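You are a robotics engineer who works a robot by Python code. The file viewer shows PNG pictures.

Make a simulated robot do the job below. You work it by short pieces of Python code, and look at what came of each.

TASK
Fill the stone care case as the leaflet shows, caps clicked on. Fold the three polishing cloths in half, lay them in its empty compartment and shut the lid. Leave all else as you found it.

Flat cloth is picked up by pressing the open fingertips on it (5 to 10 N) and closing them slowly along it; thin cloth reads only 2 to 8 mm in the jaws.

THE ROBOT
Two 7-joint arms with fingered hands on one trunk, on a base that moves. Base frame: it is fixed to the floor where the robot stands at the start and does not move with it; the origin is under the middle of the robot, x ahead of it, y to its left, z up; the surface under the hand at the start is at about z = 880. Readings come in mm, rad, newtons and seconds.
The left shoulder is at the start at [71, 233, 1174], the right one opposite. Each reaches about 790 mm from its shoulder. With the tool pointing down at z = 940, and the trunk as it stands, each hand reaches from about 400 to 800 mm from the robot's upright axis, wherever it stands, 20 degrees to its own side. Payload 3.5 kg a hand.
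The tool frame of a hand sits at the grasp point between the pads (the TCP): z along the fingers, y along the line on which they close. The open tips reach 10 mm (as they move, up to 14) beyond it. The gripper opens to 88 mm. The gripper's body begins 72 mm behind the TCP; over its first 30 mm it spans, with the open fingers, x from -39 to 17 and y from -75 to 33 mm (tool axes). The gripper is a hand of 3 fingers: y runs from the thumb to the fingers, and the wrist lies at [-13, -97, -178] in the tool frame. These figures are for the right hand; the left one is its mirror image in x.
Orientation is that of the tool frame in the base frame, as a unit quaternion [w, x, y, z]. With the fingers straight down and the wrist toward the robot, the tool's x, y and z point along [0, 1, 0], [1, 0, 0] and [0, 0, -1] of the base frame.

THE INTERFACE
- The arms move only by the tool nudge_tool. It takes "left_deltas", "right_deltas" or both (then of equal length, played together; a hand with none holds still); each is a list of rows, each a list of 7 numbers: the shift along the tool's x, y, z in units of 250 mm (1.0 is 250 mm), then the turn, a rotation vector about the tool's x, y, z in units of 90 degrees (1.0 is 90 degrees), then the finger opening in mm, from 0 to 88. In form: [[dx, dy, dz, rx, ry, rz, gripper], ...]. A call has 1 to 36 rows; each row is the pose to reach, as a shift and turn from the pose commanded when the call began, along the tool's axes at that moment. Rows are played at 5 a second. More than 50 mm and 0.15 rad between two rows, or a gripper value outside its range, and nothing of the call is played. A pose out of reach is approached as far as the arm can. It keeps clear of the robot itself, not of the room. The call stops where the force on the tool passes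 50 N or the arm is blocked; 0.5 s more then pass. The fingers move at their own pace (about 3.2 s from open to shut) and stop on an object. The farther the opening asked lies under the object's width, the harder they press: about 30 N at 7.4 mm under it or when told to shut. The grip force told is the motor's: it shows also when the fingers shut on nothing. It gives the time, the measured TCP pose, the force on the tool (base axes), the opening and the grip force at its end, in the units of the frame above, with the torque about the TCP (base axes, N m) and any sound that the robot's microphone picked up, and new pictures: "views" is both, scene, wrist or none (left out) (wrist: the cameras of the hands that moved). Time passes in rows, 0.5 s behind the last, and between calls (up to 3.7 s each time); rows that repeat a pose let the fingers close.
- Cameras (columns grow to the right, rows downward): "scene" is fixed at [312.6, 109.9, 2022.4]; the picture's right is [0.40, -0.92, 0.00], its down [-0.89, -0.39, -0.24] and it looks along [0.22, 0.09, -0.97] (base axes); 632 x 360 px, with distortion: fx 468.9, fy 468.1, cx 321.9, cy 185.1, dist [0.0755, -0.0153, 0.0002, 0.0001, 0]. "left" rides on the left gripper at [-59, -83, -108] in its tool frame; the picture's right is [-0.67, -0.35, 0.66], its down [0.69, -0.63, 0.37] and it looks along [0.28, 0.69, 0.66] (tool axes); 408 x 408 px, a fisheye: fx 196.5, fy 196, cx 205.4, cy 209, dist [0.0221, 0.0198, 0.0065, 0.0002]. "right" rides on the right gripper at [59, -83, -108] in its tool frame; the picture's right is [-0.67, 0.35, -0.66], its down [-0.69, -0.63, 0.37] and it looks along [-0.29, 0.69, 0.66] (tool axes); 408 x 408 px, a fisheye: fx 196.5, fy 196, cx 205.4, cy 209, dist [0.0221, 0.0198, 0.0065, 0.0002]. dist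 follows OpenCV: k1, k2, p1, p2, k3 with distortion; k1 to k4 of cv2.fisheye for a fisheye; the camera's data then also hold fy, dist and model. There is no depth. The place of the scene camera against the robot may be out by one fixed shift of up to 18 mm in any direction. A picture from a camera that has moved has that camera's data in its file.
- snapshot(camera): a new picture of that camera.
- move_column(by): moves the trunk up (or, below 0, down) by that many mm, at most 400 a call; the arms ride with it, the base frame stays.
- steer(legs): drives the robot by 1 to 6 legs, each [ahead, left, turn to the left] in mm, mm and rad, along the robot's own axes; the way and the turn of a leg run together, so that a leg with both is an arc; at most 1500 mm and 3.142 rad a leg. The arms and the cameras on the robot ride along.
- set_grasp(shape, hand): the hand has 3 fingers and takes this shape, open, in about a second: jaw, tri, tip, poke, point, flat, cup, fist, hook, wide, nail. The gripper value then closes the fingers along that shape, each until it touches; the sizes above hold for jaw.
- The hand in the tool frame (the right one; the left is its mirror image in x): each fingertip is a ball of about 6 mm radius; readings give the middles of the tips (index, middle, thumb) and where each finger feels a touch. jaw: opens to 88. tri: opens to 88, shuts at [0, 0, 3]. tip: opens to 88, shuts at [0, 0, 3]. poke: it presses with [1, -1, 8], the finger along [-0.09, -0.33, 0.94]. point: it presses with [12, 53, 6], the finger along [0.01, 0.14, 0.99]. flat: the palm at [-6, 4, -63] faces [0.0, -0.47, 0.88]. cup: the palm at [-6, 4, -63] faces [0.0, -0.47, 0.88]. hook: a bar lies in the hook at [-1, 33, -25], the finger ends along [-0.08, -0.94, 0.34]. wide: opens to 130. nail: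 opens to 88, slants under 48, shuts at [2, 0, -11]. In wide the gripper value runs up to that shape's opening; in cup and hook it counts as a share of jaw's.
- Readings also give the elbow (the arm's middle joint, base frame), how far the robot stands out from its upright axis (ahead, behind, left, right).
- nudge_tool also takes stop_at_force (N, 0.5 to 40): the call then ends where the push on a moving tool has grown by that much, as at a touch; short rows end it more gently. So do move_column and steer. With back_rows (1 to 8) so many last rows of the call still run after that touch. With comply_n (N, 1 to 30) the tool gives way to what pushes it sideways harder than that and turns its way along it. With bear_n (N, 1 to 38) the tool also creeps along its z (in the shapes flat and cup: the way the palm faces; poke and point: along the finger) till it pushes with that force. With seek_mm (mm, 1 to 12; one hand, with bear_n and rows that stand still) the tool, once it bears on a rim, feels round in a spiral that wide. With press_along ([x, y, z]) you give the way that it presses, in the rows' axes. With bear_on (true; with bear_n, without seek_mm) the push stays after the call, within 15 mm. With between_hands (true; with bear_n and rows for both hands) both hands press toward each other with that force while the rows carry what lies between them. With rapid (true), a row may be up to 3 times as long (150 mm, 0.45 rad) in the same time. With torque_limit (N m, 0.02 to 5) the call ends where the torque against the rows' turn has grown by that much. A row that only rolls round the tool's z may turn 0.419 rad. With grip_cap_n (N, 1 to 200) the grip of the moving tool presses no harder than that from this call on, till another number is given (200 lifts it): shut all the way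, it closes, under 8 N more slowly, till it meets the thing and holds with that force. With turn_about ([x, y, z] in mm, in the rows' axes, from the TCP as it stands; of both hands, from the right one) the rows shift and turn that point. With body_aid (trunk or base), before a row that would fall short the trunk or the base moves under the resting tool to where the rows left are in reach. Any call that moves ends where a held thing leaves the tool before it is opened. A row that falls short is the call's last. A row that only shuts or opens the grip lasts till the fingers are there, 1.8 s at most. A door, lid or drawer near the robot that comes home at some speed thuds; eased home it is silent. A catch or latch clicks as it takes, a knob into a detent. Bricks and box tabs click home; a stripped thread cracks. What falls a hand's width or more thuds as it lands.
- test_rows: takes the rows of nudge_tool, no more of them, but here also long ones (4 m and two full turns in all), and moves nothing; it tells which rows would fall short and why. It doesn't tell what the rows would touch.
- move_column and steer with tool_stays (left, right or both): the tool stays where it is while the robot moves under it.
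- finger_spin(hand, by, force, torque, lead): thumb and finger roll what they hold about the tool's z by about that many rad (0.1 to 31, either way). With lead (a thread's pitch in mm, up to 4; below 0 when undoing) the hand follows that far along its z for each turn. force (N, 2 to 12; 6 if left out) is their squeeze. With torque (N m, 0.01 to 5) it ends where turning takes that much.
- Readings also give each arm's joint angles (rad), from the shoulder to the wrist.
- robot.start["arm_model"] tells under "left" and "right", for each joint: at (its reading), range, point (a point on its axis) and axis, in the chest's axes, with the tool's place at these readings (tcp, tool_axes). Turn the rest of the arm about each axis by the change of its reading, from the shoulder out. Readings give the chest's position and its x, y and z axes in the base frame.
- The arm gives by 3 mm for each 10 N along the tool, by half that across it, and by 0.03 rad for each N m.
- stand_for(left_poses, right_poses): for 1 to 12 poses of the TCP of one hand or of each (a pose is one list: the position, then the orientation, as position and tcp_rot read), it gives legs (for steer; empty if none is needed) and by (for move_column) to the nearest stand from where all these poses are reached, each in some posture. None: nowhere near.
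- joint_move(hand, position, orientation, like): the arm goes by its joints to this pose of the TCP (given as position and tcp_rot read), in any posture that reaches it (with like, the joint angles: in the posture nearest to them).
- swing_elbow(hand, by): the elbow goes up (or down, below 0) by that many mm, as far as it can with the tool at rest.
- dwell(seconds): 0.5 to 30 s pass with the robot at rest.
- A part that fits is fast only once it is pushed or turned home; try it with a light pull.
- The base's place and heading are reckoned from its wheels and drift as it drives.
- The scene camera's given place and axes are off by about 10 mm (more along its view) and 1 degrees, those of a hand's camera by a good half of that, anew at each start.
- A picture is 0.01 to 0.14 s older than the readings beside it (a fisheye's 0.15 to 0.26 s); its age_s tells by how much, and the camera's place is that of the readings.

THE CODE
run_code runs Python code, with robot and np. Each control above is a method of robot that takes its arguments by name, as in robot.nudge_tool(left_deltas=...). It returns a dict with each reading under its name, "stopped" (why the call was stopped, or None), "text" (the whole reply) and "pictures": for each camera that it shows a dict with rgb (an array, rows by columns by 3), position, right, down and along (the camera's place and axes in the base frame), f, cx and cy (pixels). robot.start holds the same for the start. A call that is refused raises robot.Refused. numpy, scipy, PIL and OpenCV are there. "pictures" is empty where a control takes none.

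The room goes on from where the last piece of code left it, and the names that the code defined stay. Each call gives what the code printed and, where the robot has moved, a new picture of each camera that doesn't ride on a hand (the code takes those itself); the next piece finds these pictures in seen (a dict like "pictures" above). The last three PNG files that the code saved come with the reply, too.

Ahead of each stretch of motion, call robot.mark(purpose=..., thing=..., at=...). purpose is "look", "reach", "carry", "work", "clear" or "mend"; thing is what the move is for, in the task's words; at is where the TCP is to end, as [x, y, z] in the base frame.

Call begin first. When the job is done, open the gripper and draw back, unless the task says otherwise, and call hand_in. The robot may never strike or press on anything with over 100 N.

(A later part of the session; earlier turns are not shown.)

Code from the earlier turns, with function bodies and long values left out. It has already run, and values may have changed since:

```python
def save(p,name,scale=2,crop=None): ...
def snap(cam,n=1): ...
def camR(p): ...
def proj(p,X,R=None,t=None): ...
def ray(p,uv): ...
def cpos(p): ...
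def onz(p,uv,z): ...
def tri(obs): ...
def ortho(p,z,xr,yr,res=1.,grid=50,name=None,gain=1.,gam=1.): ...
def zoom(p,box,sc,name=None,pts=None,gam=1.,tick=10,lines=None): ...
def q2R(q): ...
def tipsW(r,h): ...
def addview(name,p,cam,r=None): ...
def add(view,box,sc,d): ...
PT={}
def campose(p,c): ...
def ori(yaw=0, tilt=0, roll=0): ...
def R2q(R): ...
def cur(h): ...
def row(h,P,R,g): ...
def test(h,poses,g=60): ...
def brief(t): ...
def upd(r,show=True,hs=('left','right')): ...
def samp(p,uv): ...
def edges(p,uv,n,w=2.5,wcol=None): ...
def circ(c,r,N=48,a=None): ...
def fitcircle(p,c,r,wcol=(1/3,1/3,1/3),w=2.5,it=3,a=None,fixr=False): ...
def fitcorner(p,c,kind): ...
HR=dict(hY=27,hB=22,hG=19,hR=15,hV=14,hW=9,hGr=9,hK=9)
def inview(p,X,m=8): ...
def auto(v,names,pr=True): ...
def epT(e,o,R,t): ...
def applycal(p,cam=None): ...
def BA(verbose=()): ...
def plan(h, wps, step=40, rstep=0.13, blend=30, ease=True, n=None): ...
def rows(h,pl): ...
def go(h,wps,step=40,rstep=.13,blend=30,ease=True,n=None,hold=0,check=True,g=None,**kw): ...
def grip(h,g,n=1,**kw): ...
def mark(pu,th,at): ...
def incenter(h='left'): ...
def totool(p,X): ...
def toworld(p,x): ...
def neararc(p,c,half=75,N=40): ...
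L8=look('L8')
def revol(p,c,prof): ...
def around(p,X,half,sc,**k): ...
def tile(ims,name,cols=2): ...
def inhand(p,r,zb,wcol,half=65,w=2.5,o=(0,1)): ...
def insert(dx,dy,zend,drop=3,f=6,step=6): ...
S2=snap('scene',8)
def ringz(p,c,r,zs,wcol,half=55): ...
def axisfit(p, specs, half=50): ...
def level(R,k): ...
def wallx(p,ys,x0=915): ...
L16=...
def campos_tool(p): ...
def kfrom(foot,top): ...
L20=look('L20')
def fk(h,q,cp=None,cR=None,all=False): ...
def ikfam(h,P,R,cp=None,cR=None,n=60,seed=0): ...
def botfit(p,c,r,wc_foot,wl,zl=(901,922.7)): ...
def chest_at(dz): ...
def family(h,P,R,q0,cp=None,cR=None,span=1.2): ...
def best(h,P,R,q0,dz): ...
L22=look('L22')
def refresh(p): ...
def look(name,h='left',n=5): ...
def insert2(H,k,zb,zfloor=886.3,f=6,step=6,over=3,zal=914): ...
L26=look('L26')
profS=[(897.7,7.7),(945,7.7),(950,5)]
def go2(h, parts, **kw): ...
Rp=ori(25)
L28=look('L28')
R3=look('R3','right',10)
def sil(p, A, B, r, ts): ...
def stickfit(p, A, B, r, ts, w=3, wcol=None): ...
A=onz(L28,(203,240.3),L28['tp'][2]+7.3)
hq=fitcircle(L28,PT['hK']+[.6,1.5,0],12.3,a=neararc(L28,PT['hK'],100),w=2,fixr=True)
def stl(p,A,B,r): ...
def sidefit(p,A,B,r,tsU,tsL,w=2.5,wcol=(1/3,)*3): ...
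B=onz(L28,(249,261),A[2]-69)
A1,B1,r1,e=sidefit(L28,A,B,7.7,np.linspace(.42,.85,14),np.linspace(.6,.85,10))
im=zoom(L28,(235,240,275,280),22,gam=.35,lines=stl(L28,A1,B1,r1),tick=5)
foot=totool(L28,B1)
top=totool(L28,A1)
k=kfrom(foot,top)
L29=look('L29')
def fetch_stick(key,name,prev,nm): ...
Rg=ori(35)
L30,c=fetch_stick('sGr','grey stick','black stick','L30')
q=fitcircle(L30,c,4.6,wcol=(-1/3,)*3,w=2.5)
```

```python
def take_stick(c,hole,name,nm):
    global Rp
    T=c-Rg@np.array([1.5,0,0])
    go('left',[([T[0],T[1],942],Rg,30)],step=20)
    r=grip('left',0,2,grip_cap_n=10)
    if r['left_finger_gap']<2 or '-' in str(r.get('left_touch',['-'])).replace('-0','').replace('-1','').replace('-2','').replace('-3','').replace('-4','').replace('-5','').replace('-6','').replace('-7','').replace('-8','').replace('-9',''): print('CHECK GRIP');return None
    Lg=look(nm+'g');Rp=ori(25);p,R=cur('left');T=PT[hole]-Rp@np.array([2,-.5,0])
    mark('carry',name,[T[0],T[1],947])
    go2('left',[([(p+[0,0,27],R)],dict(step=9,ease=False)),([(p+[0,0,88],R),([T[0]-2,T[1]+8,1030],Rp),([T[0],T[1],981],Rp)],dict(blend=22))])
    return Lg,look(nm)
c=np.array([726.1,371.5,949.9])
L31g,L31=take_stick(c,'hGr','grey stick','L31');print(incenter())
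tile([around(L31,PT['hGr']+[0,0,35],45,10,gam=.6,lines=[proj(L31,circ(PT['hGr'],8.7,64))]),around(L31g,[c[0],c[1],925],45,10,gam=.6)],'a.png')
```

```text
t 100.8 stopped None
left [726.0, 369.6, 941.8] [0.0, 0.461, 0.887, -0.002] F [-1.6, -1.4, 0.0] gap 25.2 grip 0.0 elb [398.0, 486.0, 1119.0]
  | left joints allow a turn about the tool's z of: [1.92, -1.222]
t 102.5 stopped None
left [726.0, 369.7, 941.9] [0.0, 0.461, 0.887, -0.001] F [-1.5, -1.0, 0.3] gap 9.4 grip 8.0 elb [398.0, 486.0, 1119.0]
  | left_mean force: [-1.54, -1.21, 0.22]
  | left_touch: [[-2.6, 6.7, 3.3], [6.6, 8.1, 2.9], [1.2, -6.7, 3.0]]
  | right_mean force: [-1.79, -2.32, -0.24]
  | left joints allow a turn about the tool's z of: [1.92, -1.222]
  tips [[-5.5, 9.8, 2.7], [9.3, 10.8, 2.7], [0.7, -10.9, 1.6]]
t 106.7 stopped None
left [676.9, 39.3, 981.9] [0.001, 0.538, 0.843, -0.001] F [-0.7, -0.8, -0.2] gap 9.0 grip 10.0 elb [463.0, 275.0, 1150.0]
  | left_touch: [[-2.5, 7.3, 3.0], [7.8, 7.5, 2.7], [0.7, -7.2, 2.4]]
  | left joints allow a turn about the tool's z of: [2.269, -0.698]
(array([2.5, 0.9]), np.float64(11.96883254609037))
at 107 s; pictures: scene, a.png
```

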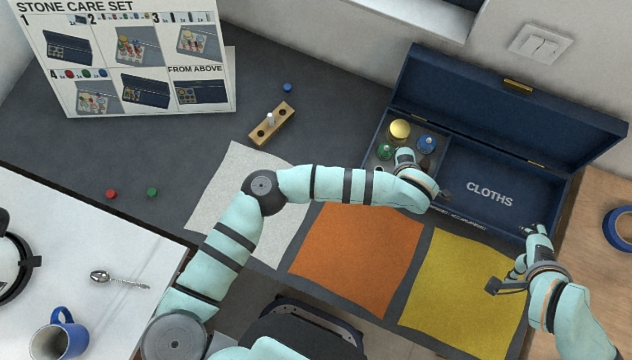

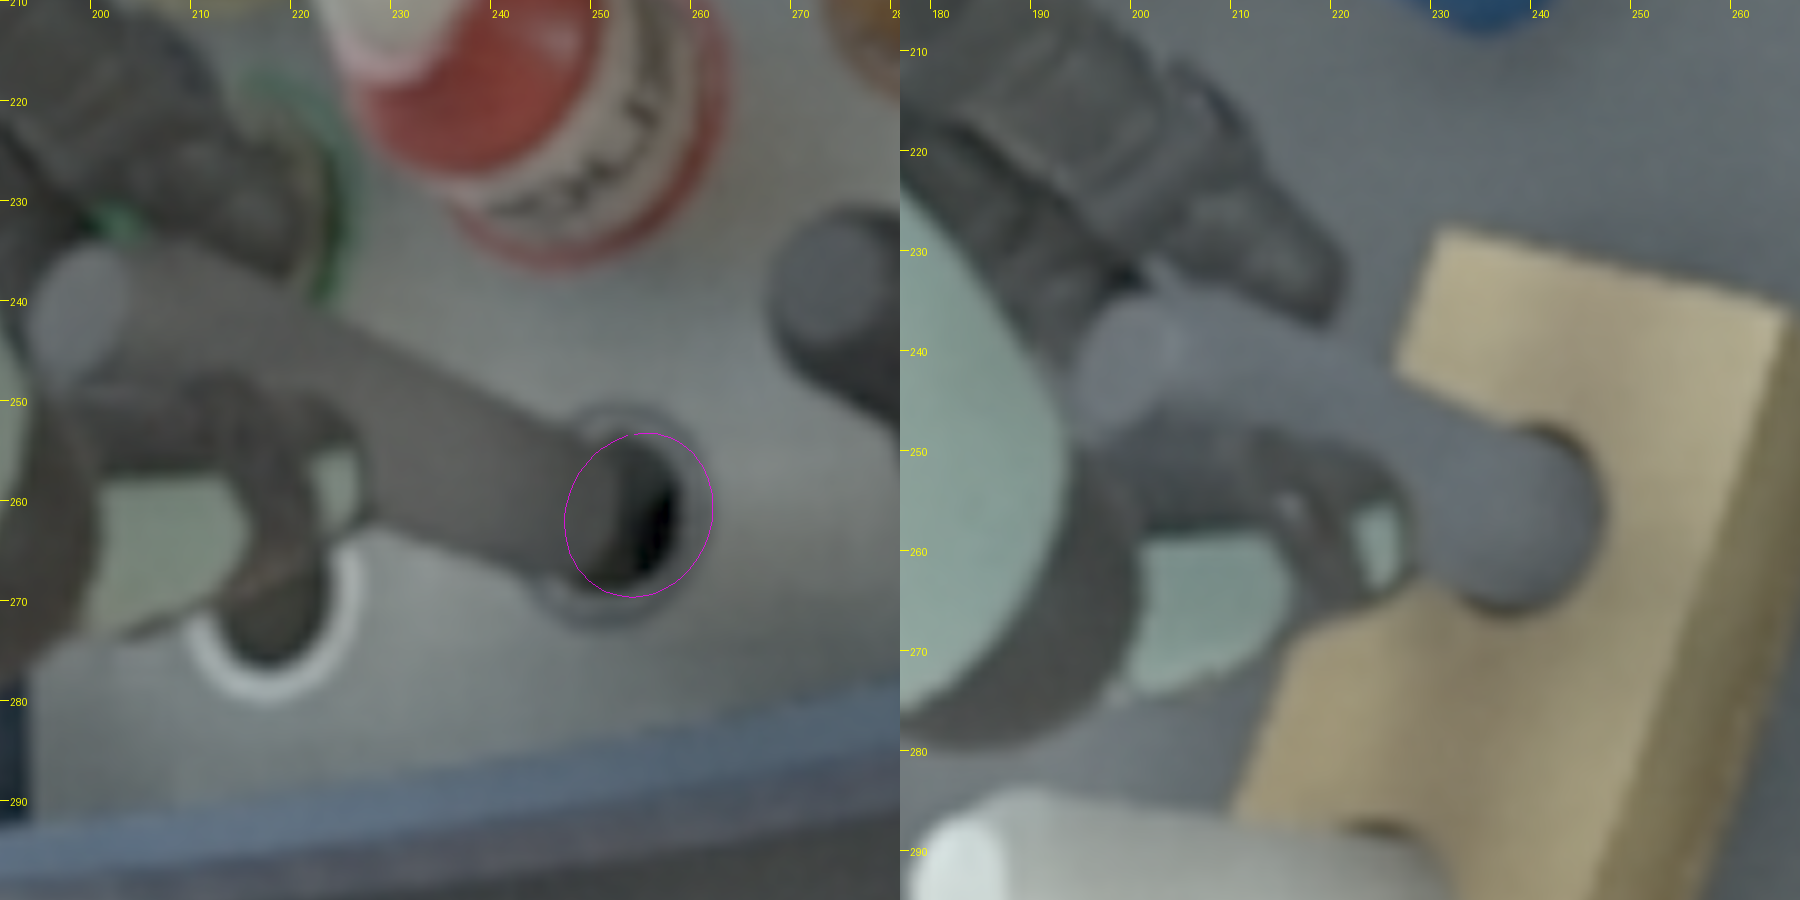

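```python
def fit_stick(L,Lg,uvtop,uvfoot,hole,sgn=1,Ls=68.7):
    ztop=949.9-Lg['tp'][2];A=onz(L,uvtop,L['tp'][2]+ztop);B=onz(L,uvfoot,A[2]-Ls)
    A1,B1,r1,e=sidefit(L,A,B,7.7,np.linspace(.48,.85,14),np.linspace(.62,.85,10),w=2,wcol=(sgn/3,)*3)
    hq=fitcircle(L,PT[hole]+[.6,2,0],12.3,a=neararc(L,PT[hole],100),w=2,fixr=True,wcol=(sgn/3,)*3)
    print(A1,B1,round(r1,2),round(e,2),totool(L,A1),totool(L,B1),'hole',hq)
    zoom(L,(190,225,275,280),16,'a.png',gam=.5,lines=stl(L,A1,B1,r1)+[proj(L,circ(hq[0],12.3,50))],tick=5)
    return totool(L,A1),totool(L,B1),hq[0]
top,foot,H=fit_stick(L31,L31g,(199,241),(246.4,260.3),'hGr')
```

```text
[680.2  44.6 989.9] [676.7  43.9 921.2] 7.85 0.04 [ 3.6  4.8 -8.2] [ 4.7  1.3 60.5] hole (array([677.8,  43.6, 909.3]), 12.3, np.float64(0.10610953495429529), np.float64(1.0))
at 107 s; pictures: a.png
```

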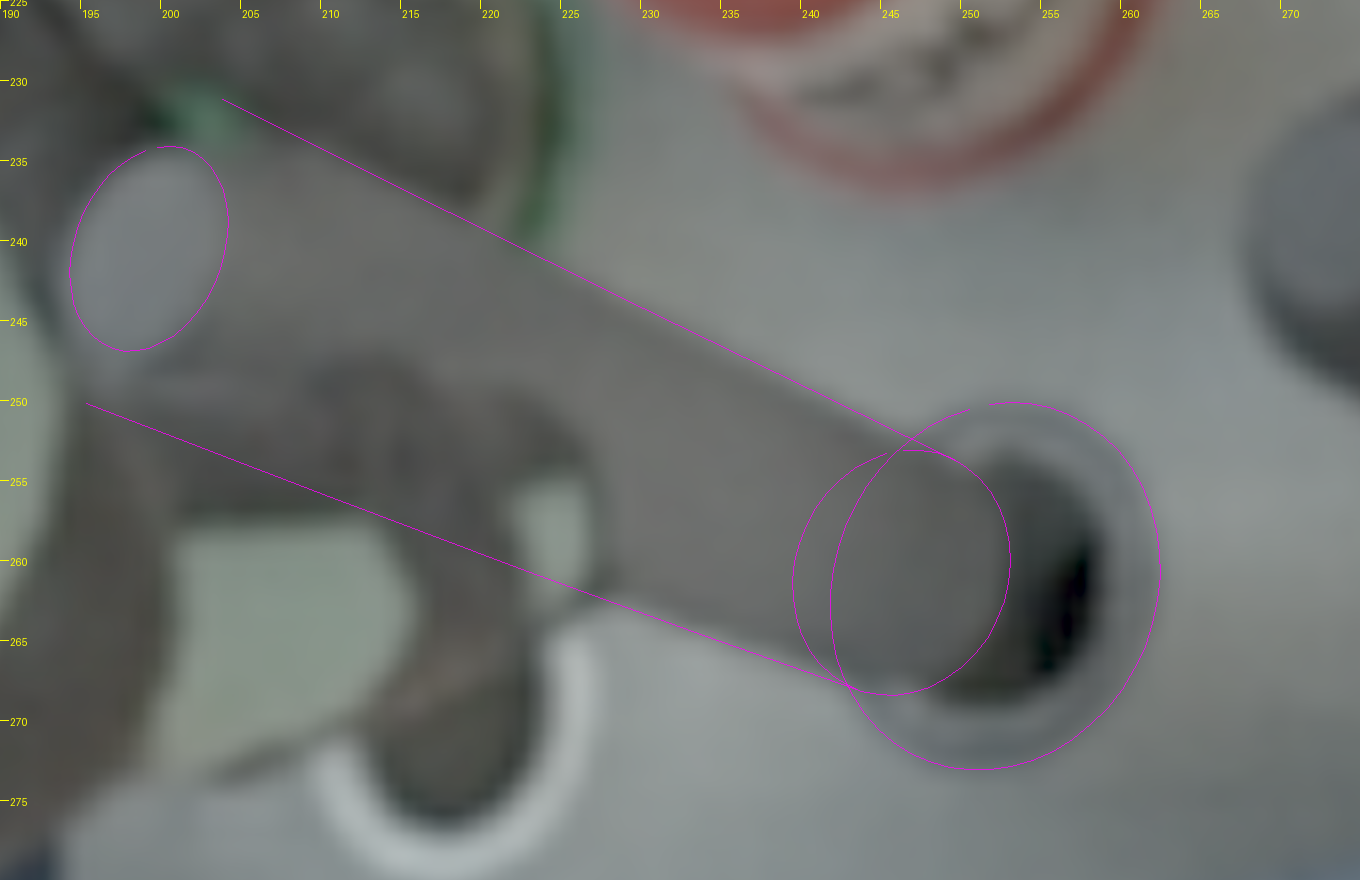

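```python
k=kfrom(foot,top)
r=insert2(H,k,foot[2],f=5,step=5,zal=916)
L32=look('L32');around(L32,PT['hGr']+[0,0,20],50,9,name='a.png',gam=.55)
```

```text
t 108.8 stopped None
left [674.3, 38.3, 945.8] [0.017, 0.538, 0.843, 0.017] F [-0.6, -0.2, 4.1] gap 10.3 grip 10.2 elb [461.0, 275.0, 1129.0]
  | left_touch: [[-1.4, 6.5, 3.2], [7.0, 7.4, 3.0], [1.1, -7.1, 1.9]]
  | left joints allow a turn about the tool's z of: [2.443, -0.873]
foot [676.3  43.8 885.4]
at 109 s; pictures: scene, a.png
```

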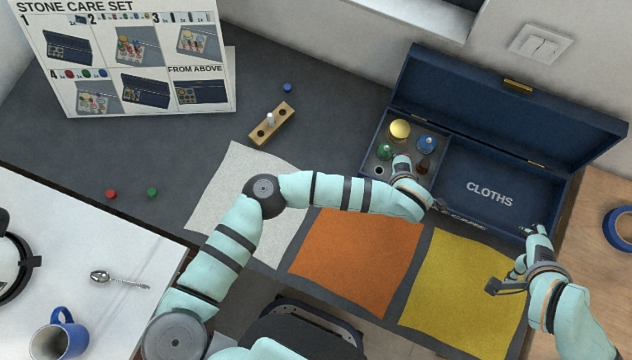

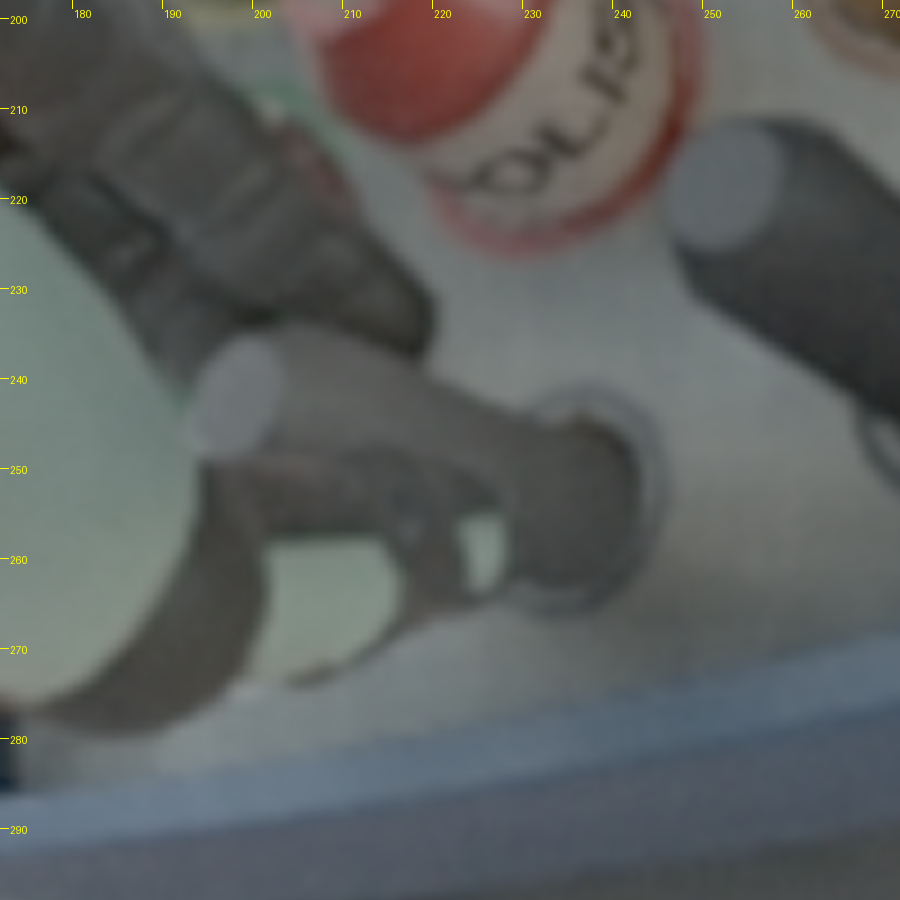

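```python
L33,c=fetch_stick('sW','white stick','grey stick','L33')
q=fitcircle(L33,c,4.8,wcol=(-1/3,)*3,w=2.5,a=neararc(L33,c,70),fixr=True);print(q,c)
q2=fitcircle(L33,[c[0],c[1],897.7],8.2,wcol=(0,1,-1.),w=2.5,a=neararc(L33,c,90),fixr=True);print(q2)
around(L33,[c[0],c[1],925],45,10,name='b.png',gam=.9,lines=revol(L33,q[0],profS))
assert np.linalg.norm(q[0]-c)<2.5
c=q[0]
L34g,L34=take_stick(c,'hW','white stick','L34');print(incenter())
tile([around(L34,PT['hW']+[0,0,35],45,10,gam=.9,lines=[proj(L34,circ(PT['hW'],8.7,64))]),around(L34g,[c[0],c[1],925],45,10,gam=.9)],'a.png')
```

```text
t 110.0 stopped None
left [674.4, 38.3, 944.2] [0.017, 0.538, 0.843, 0.016] F [-0.9, -0.1, 0.1] gap 22.3 grip 0.1 elb [461.0, 275.0, 1128.0]
  | left_mean force: [-0.73, -0.17, 1.98]
  | right_mean force: [-2.67, -2.3, 0.55]
  | left joints allow a turn about the tool's z of: [2.443, -0.873]
  tips [[-4.7, 17.0, 2.9], [8.9, 16.7, 3.1], [-0.3, -18.3, 1.5]]
t 113.7 stopped None
left [687.8, 384.9, 974.2] [0.001, 0.462, 0.887, 0.0] F [0.1, -0.5, 0.6] gap 29.6 grip 0.0 elb [372.0, 519.0, 1147.0]
  | left joints allow a turn about the tool's z of: [2.443, -0.873]
(array([687.2, 383.2, 950. ]), 4.8, np.float64(0.18979107592453362), np.float64(0.925)) [687.6 385.2 950. ]
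(array([686.2, 383. , 897.7]), 8.2, np.float64(0.23647450700278852), np.float64(0.95))
t 114.9 stopped None
left [687.6, 381.2, 942.1] [0.001, 0.463, 0.887, 0.0] F [0.2, -1.0, 0.5] gap 29.6 grip 0.0 elb [373.0, 516.0, 1131.0]
  | left joints allow a turn about the tool's z of: [2.443, -0.873]
t 116.5 stopped None
left [687.7, 381.2, 942.0] [0.001, 0.462, 0.887, 0.0] F [0.1, -1.0, 0.5] gap 10.7 grip 7.0 elb [373.0, 516.0, 1131.0]
  | left_mean force: [0.18, -0.98, 0.63]
  | left_touch: [[-2.4, 6.3, 3.5], [6.7, 6.0, 3.0], [1.3, -8.6, 1.6]]
  | right_mean force: [-3.83, -1.88, -0.7]
  | left joints allow a turn about the tool's z of: [2.443, -0.873]
  tips [[-4.5, 8.7, 3.1], [8.7, 9.8, 3.7], [-0.1, -11.9, 2.5]]
t 120.8 stopped None
left [677.1, 83.9, 982.2] [0.001, 0.541, 0.841, 0.0] F [-0.2, 0.0, -0.1] gap 10.1 grip 6.7 elb [463.0, 319.0, 1152.0]
  | left_touch: [[-1.9, 4.7, 2.8], [7.1, 7.0, 3.0], [0.8, -8.8, 2.0]]
  | left joints allow a turn about the tool's z of: [2.443, -1.047]
(array([ 2.9, -1.3]), np.float64(12.127662786473675))
at 121 s; pictures: scene, b.png, a.png
```

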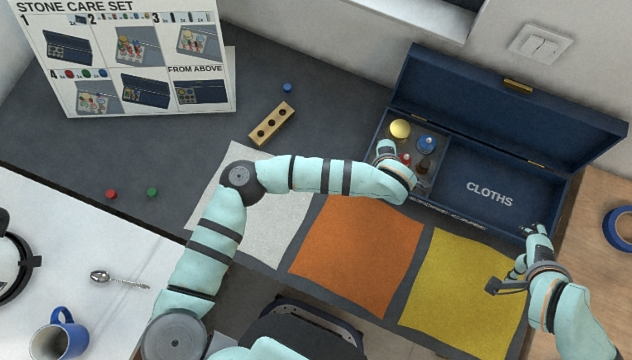

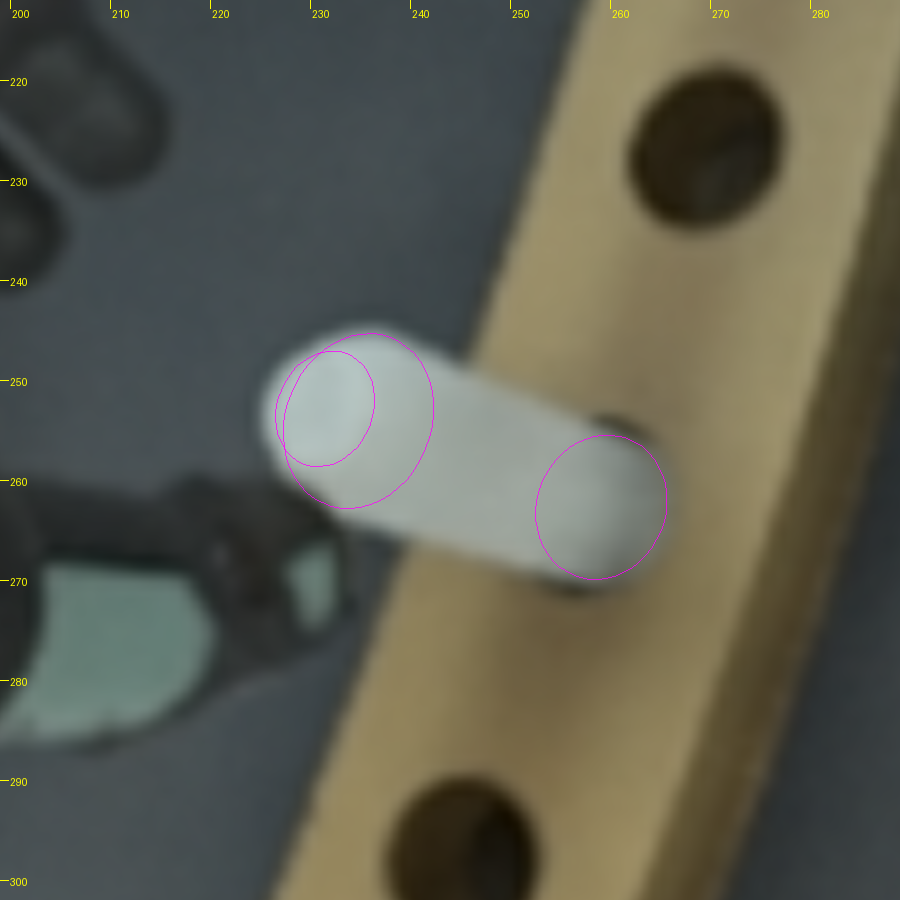

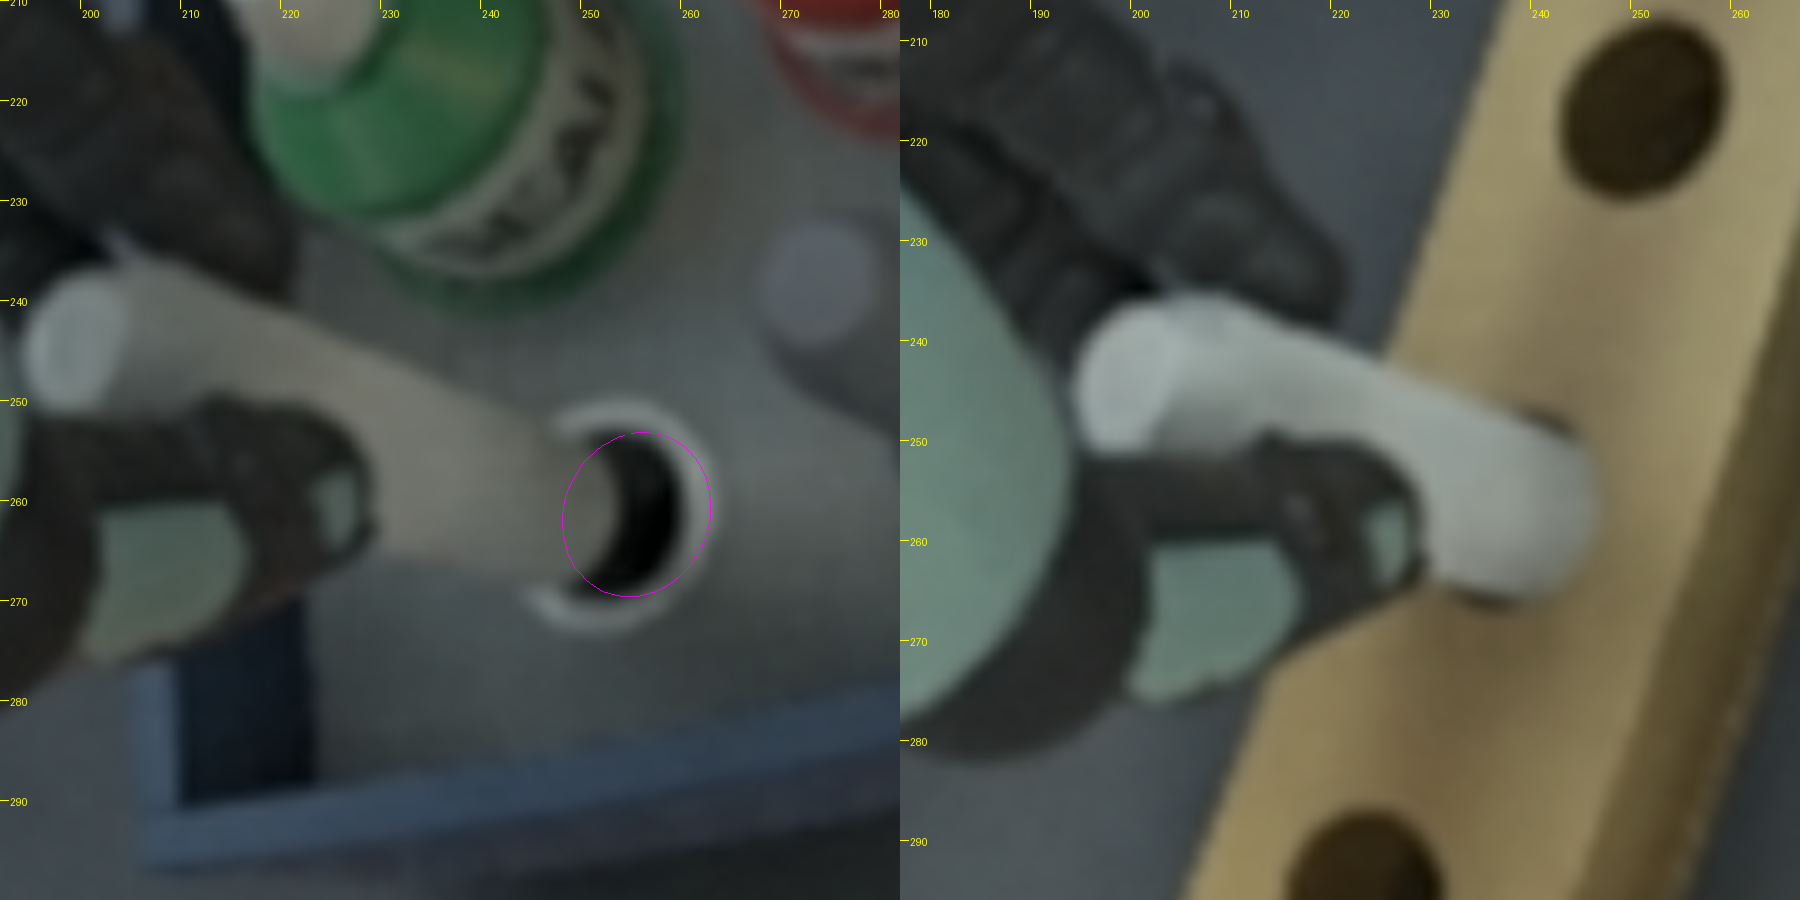

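```python
top,foot,H=fit_stick(L34,L34g,(199.6,244),(247.1,261.3),'hW',sgn=-1)
k=kfrom(foot,top)
assert np.linalg.norm(H-PT['hW'])<5 and np.abs(np.degrees(k[0])).max()<5
r=insert2(H,k,foot[2],f=5,step=5,zal=916)
L35=look('L35');around(L35,PT['hW']+[0,0,20],50,9,name='b.png',gam=.65)
```

```text
[677.6  88.9 990.2] [676.1  87.8 921.5] 7.86 0.1 [ 4.5  2.1 -8.1] [ 4.3  0.3 60.6] hole (array([677.7,  87.4, 909.4]), 12.3, np.float64(0.10007737177253964), np.float64(1.0))
t 123.2 stopped stopped in row 8 (left hand): the force on the tool changed by as much as was asked; the commanded pose now lies on the row's line, as far along as the tool got
left [676.9, 81.9, 946.8] [0.003, 0.541, 0.841, 0.009] F [-0.5, -0.8, 2.5] gap 8.4 grip 9.2 elb [462.0, 315.0, 1132.0]
  | left_touch: [[-2.1, 6.0, 2.7], [7.7, 5.8, 3.0], [1.0, -7.8, 2.0]]
  | left joints allow a turn about the tool's z of: [2.443, -1.047]
  | stopped in row 8 (left hand): the force on the tool changed by as much as was asked; the commanded pose now lies on the row's line, as far along as the tool got
foot [676.3  86.6 886.2]
at 123 s; pictures: scene, a.png, b.png
```

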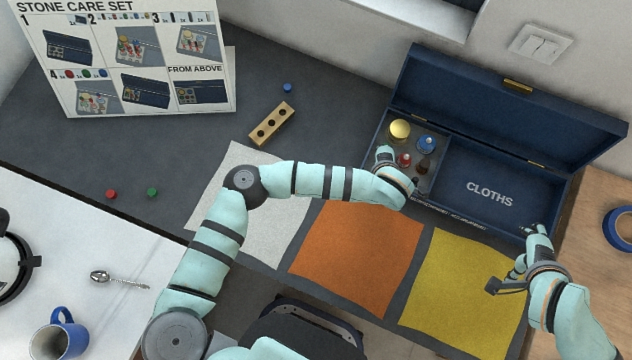

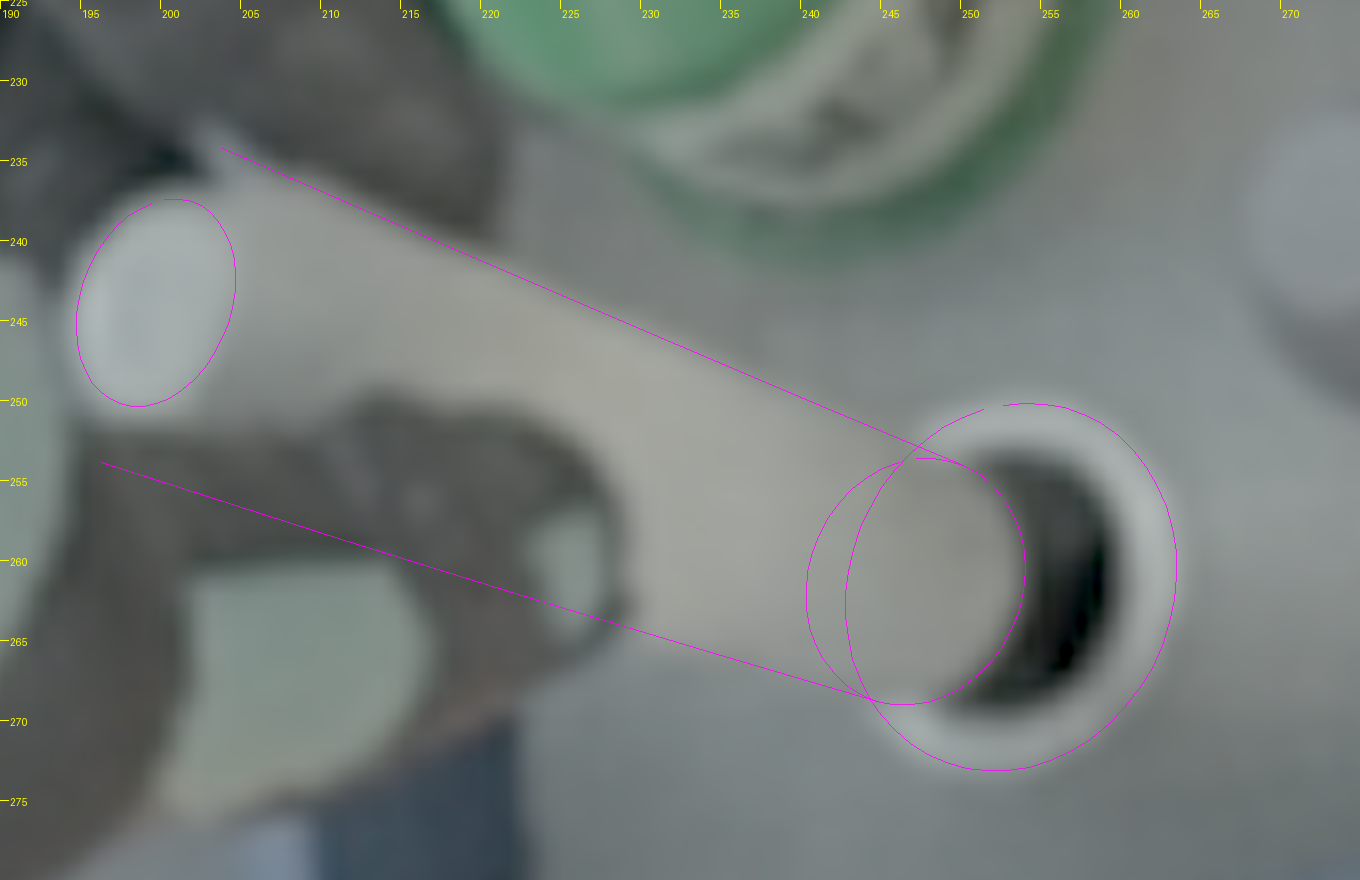

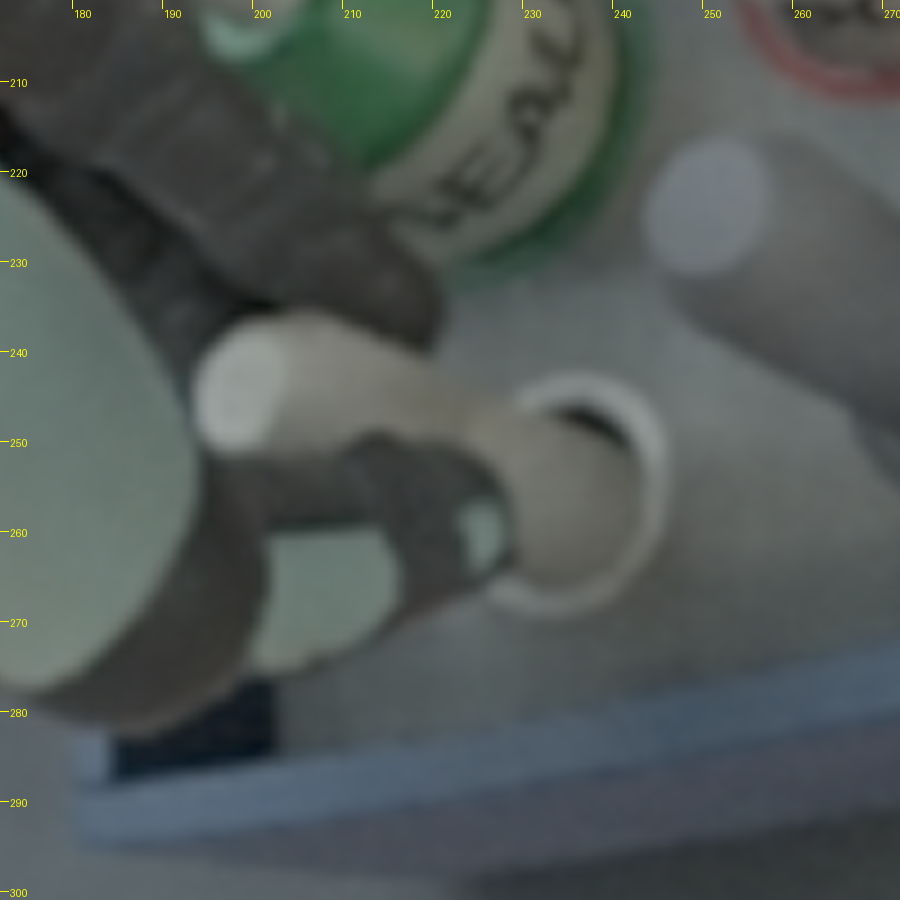

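```python
profC=[(877.5,10.5),(893.3,10.5)]
tile([around(p,PT[n]-[0,0,8],20,20,gam=.7,lines=revol(p,PT[n],profC)) for p,n in((L16,'capB'),(L26,'capB'),(L22,'capR'),(L8,'capB'))],'a.png')
tile([zoom(L20,(40,320,200,408),5,gam=.7),zoom(L22,(40,320,200,408),5,gam=.7),zoom(S2,(0,200,100,320),5,gam=.7)],'b.png')
```

```text
at 123 s; pictures: a.png, b.png
```

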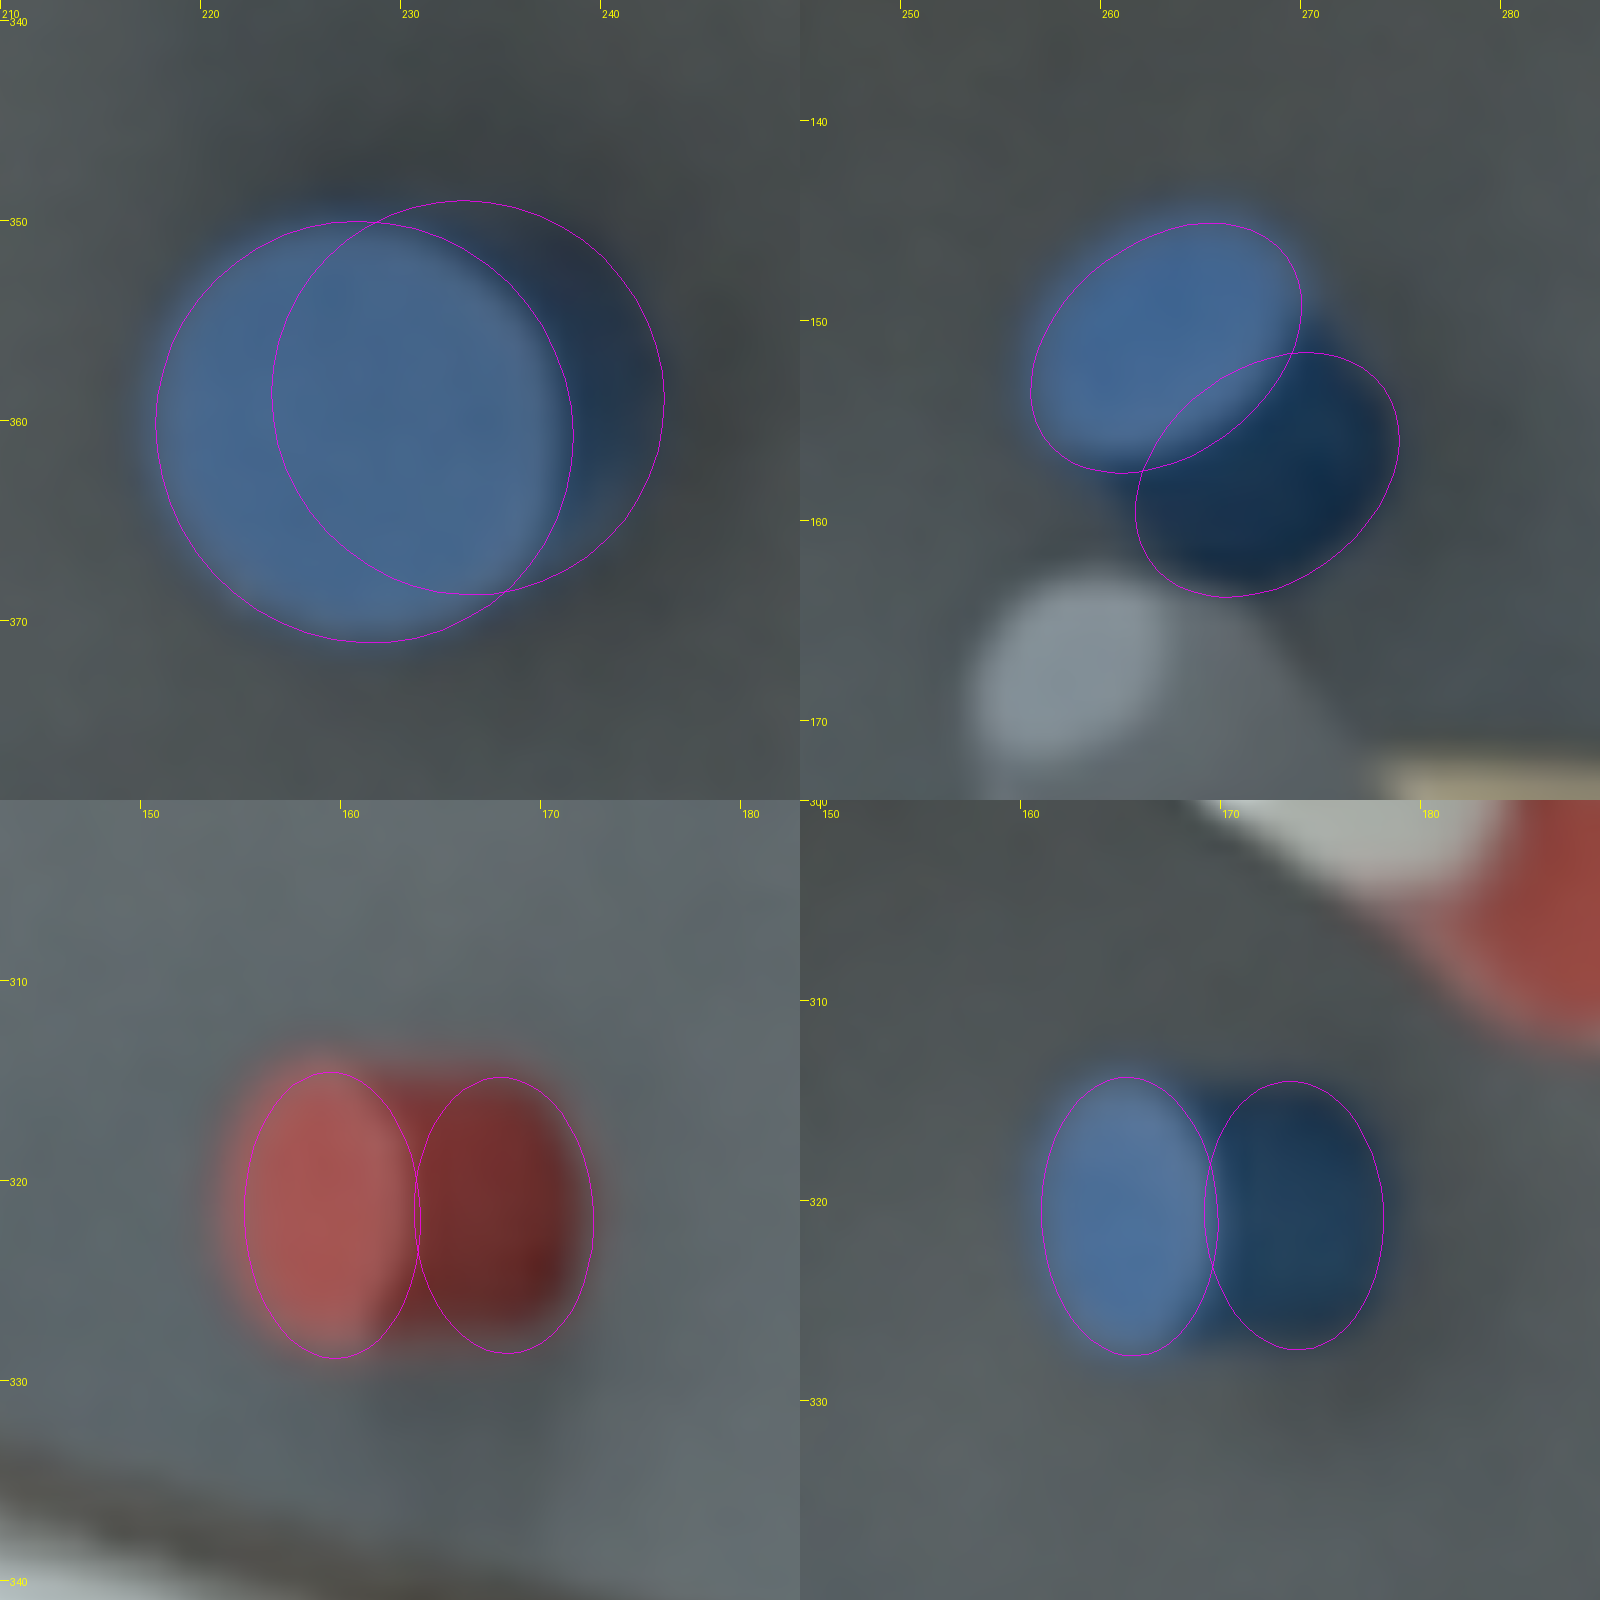

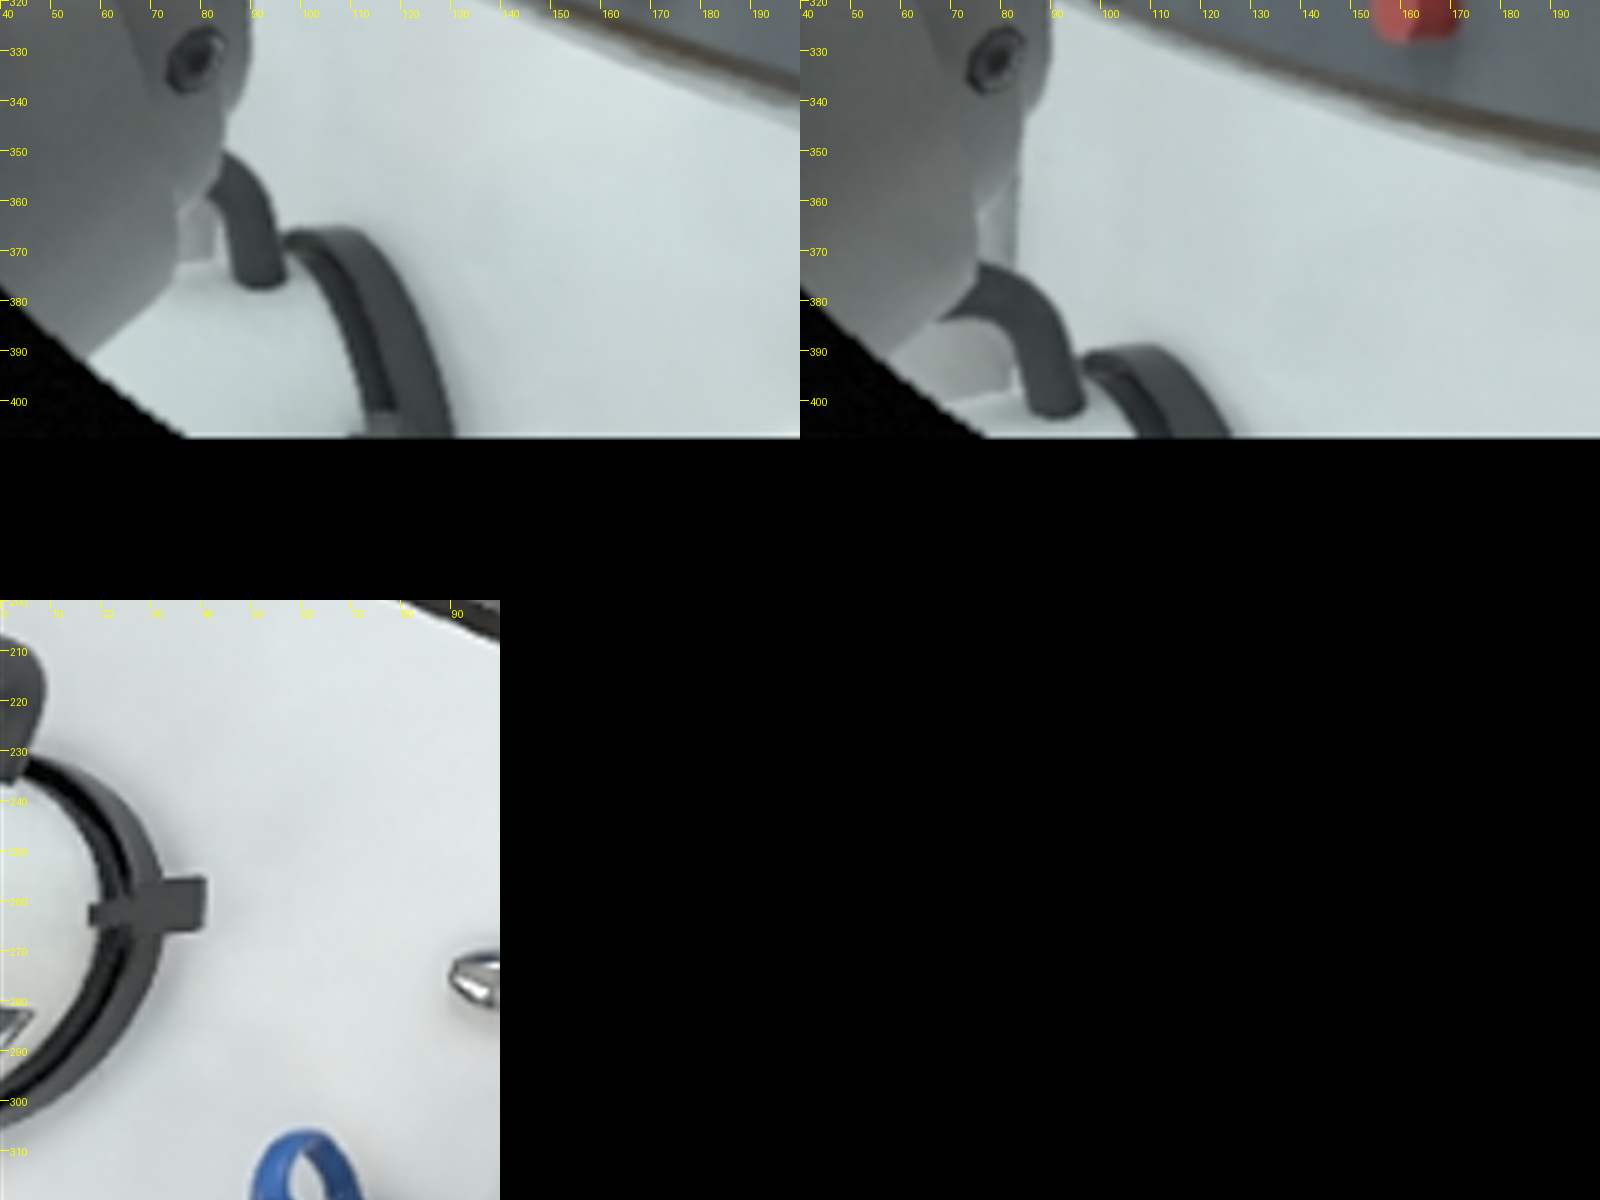

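```python
c=PT['capR'].copy();Rg=ori(48);p,R=cur('left')
wp=[([p[0],p[1],1000],R,24),([520,480,1000],ori(35),36),([c[0]+8,c[1]-6,965],Rg,38),([c[0],c[1],922],Rg,38)]
t=test('left',[(w[0],w[1]) for w in wp]+[([c[0],c[1],889],Rg),([c[0]+5,c[1],950],Rg),([520,480,1000],ori(30)),([724,37,1010],ori(-8)),([724,37,960],ori(-8))]);print(brief(t))
assert t.startswith('every')
mark('clear','white stick',[p[0],p[1],1000]);grip('left',24)
mark('reach','red cap',[c[0],c[1],889.5])
go('left',wp,blend=35)
L36=look('L36')
def capfit(L,c,wc):
    a=fitcircle(L,[c[0],c[1],893.4],10.5,wcol=wc,w=4,a=neararc(L,c,100)+np.pi,fixr=True);b=fitcircle(L,[c[0],c[1],877.5],10.5,wcol=wc,w=4,a=neararc(L,c,75),fixr=True);print(a,b);return np.r_[(a[0][:2]+b[0][:2])/2,893.4]
c=capfit(L36,c,(-1,.5,.5))
around(L36,c-[0,0,8],40,11,name='a.png',gam=.7,lines=revol(L36,c,profC))
```

```text
every row is in reach
t 124.5 stopped None
left [676.9, 82.3, 945.9] [0.002, 0.54, 0.841, 0.01] F [-0.2, -0.7, 0.5] gap 22.7 grip 0.1 elb [462.0, 316.0, 1131.0]
  | left_mean force: [-0.2, -0.83, 1.53]
  | right_mean force: [-2.33, -2.61, -0.76]
  | left joints allow a turn about the tool's z of: [2.443, -1.047]
  tips [[-5.2, 17.9, 3.4], [8.7, 17.8, 3.1], [0.3, -18.6, 3.6]]
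t 130.1 stopped None
left [360.7, 661.7, 920.9] [0.003, 0.358, 0.934, 0.003] F [0.8, -1.3, 1.1] gap 36.3 grip 0.0 elb [83.0, 557.0, 1302.0]
  | left joints allow a turn about the tool's z of: [6.283, -1.222]
(array([362.8, 664.3, 893.4]), 10.5, np.float64(0.08332913295034869), np.float64(1.0)) (array([362.6, 663.7, 877.5]), 10.5, np.float64(0.08247043689394537), np.float64(1.0))
at 130 s; pictures: scene, a.png
```

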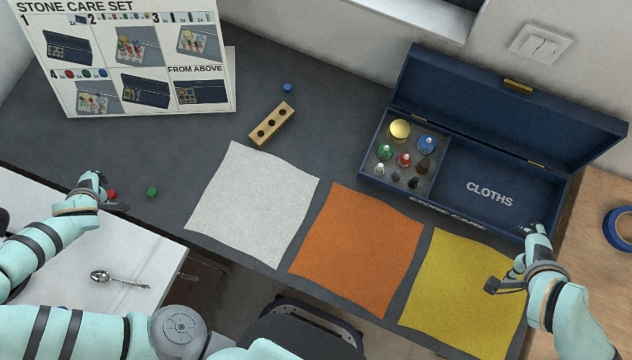

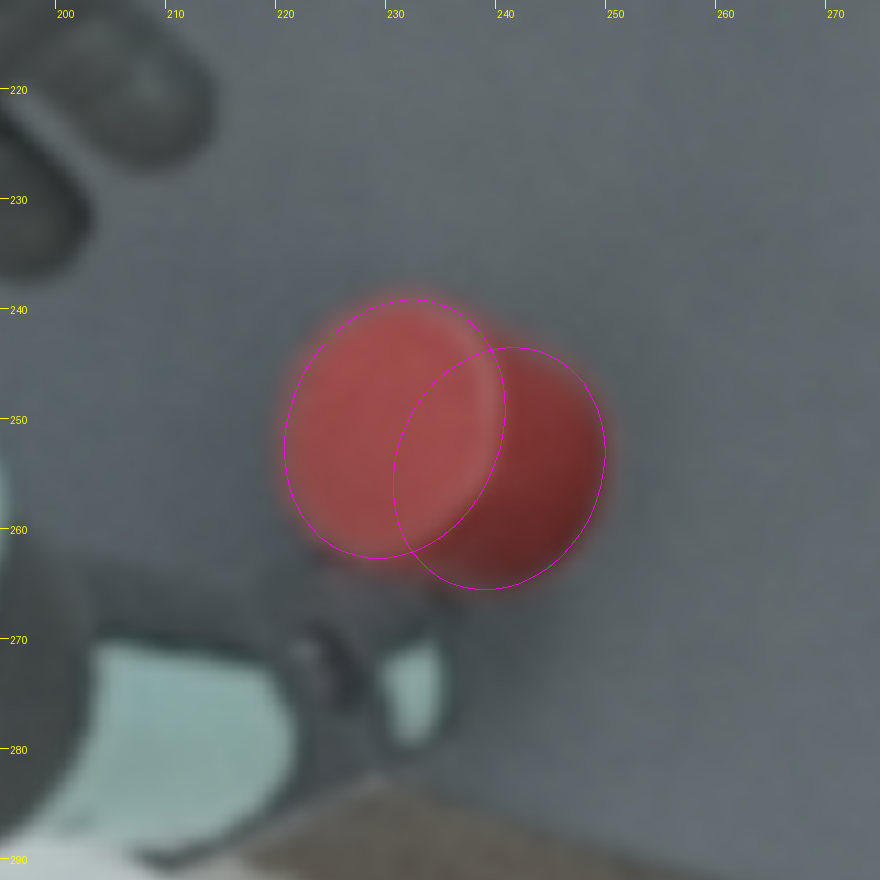

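```python
def take_cap(c,nm):
    T=c-Rg@np.array([2,1.5,0])
    go('left',[([T[0],T[1],890.5],Rg,38)],step=15)
    r=grip('left',0,2,grip_cap_n=18);L=look(nm);print(incenter());return L
L37=take_cap(c,'L37')
c2=capfit(L37,c,(-1,.5,.5));print(totool(L37,c2))
around(L37,c-[0,0,8],35,12,name='a.png',gam=.7,lines=revol(L37,c2,profC))
```

```text
t 131.3 stopped None
left [362.0, 661.6, 890.7] [-0.001, 0.358, 0.934, 0.0] F [-1.8, -1.3, 0.7] gap 36.3 grip 0.1 elb [99.0, 570.0, 1286.0]
  | left joints allow a turn about the tool's z of: [6.283, -1.222]
t 133.4 stopped None
left [361.7, 661.6, 890.8] [-0.001, 0.358, 0.934, 0.0] F [-1.9, -0.7, 2.1] gap 10.9 grip 14.8 elb [98.0, 570.0, 1286.0]
  | left_mean force: [-1.55, -1.06, 1.15]
  | left_touch: [[-5.3, 5.5, 3.0], [7.5, 7.3, 3.2], [-0.1, -10.9, 2.4]]
  | right_mean force: [-1.91, -2.24, -0.91]
  | left joints allow a turn about the tool's z of: [6.283, -1.222]
  tips [[-6.2, 8.7, 3.3], [9.4, 9.5, 3.0], [0.6, -14.7, 2.8]]
(array([ 2.1, -1.6]), np.float64(13.228274870613077))
(array([360.1, 665.3, 893.4]), 10.5, np.float64(0.12718433858278244), np.float64(0.775)) (array([359.5, 663.7, 877.5]), 10.5, np.float64(0.11775220863816287), np.float64(0.75))
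[ 3.6  0.1 -2.8]
at 133 s; pictures: scene, a.png
```

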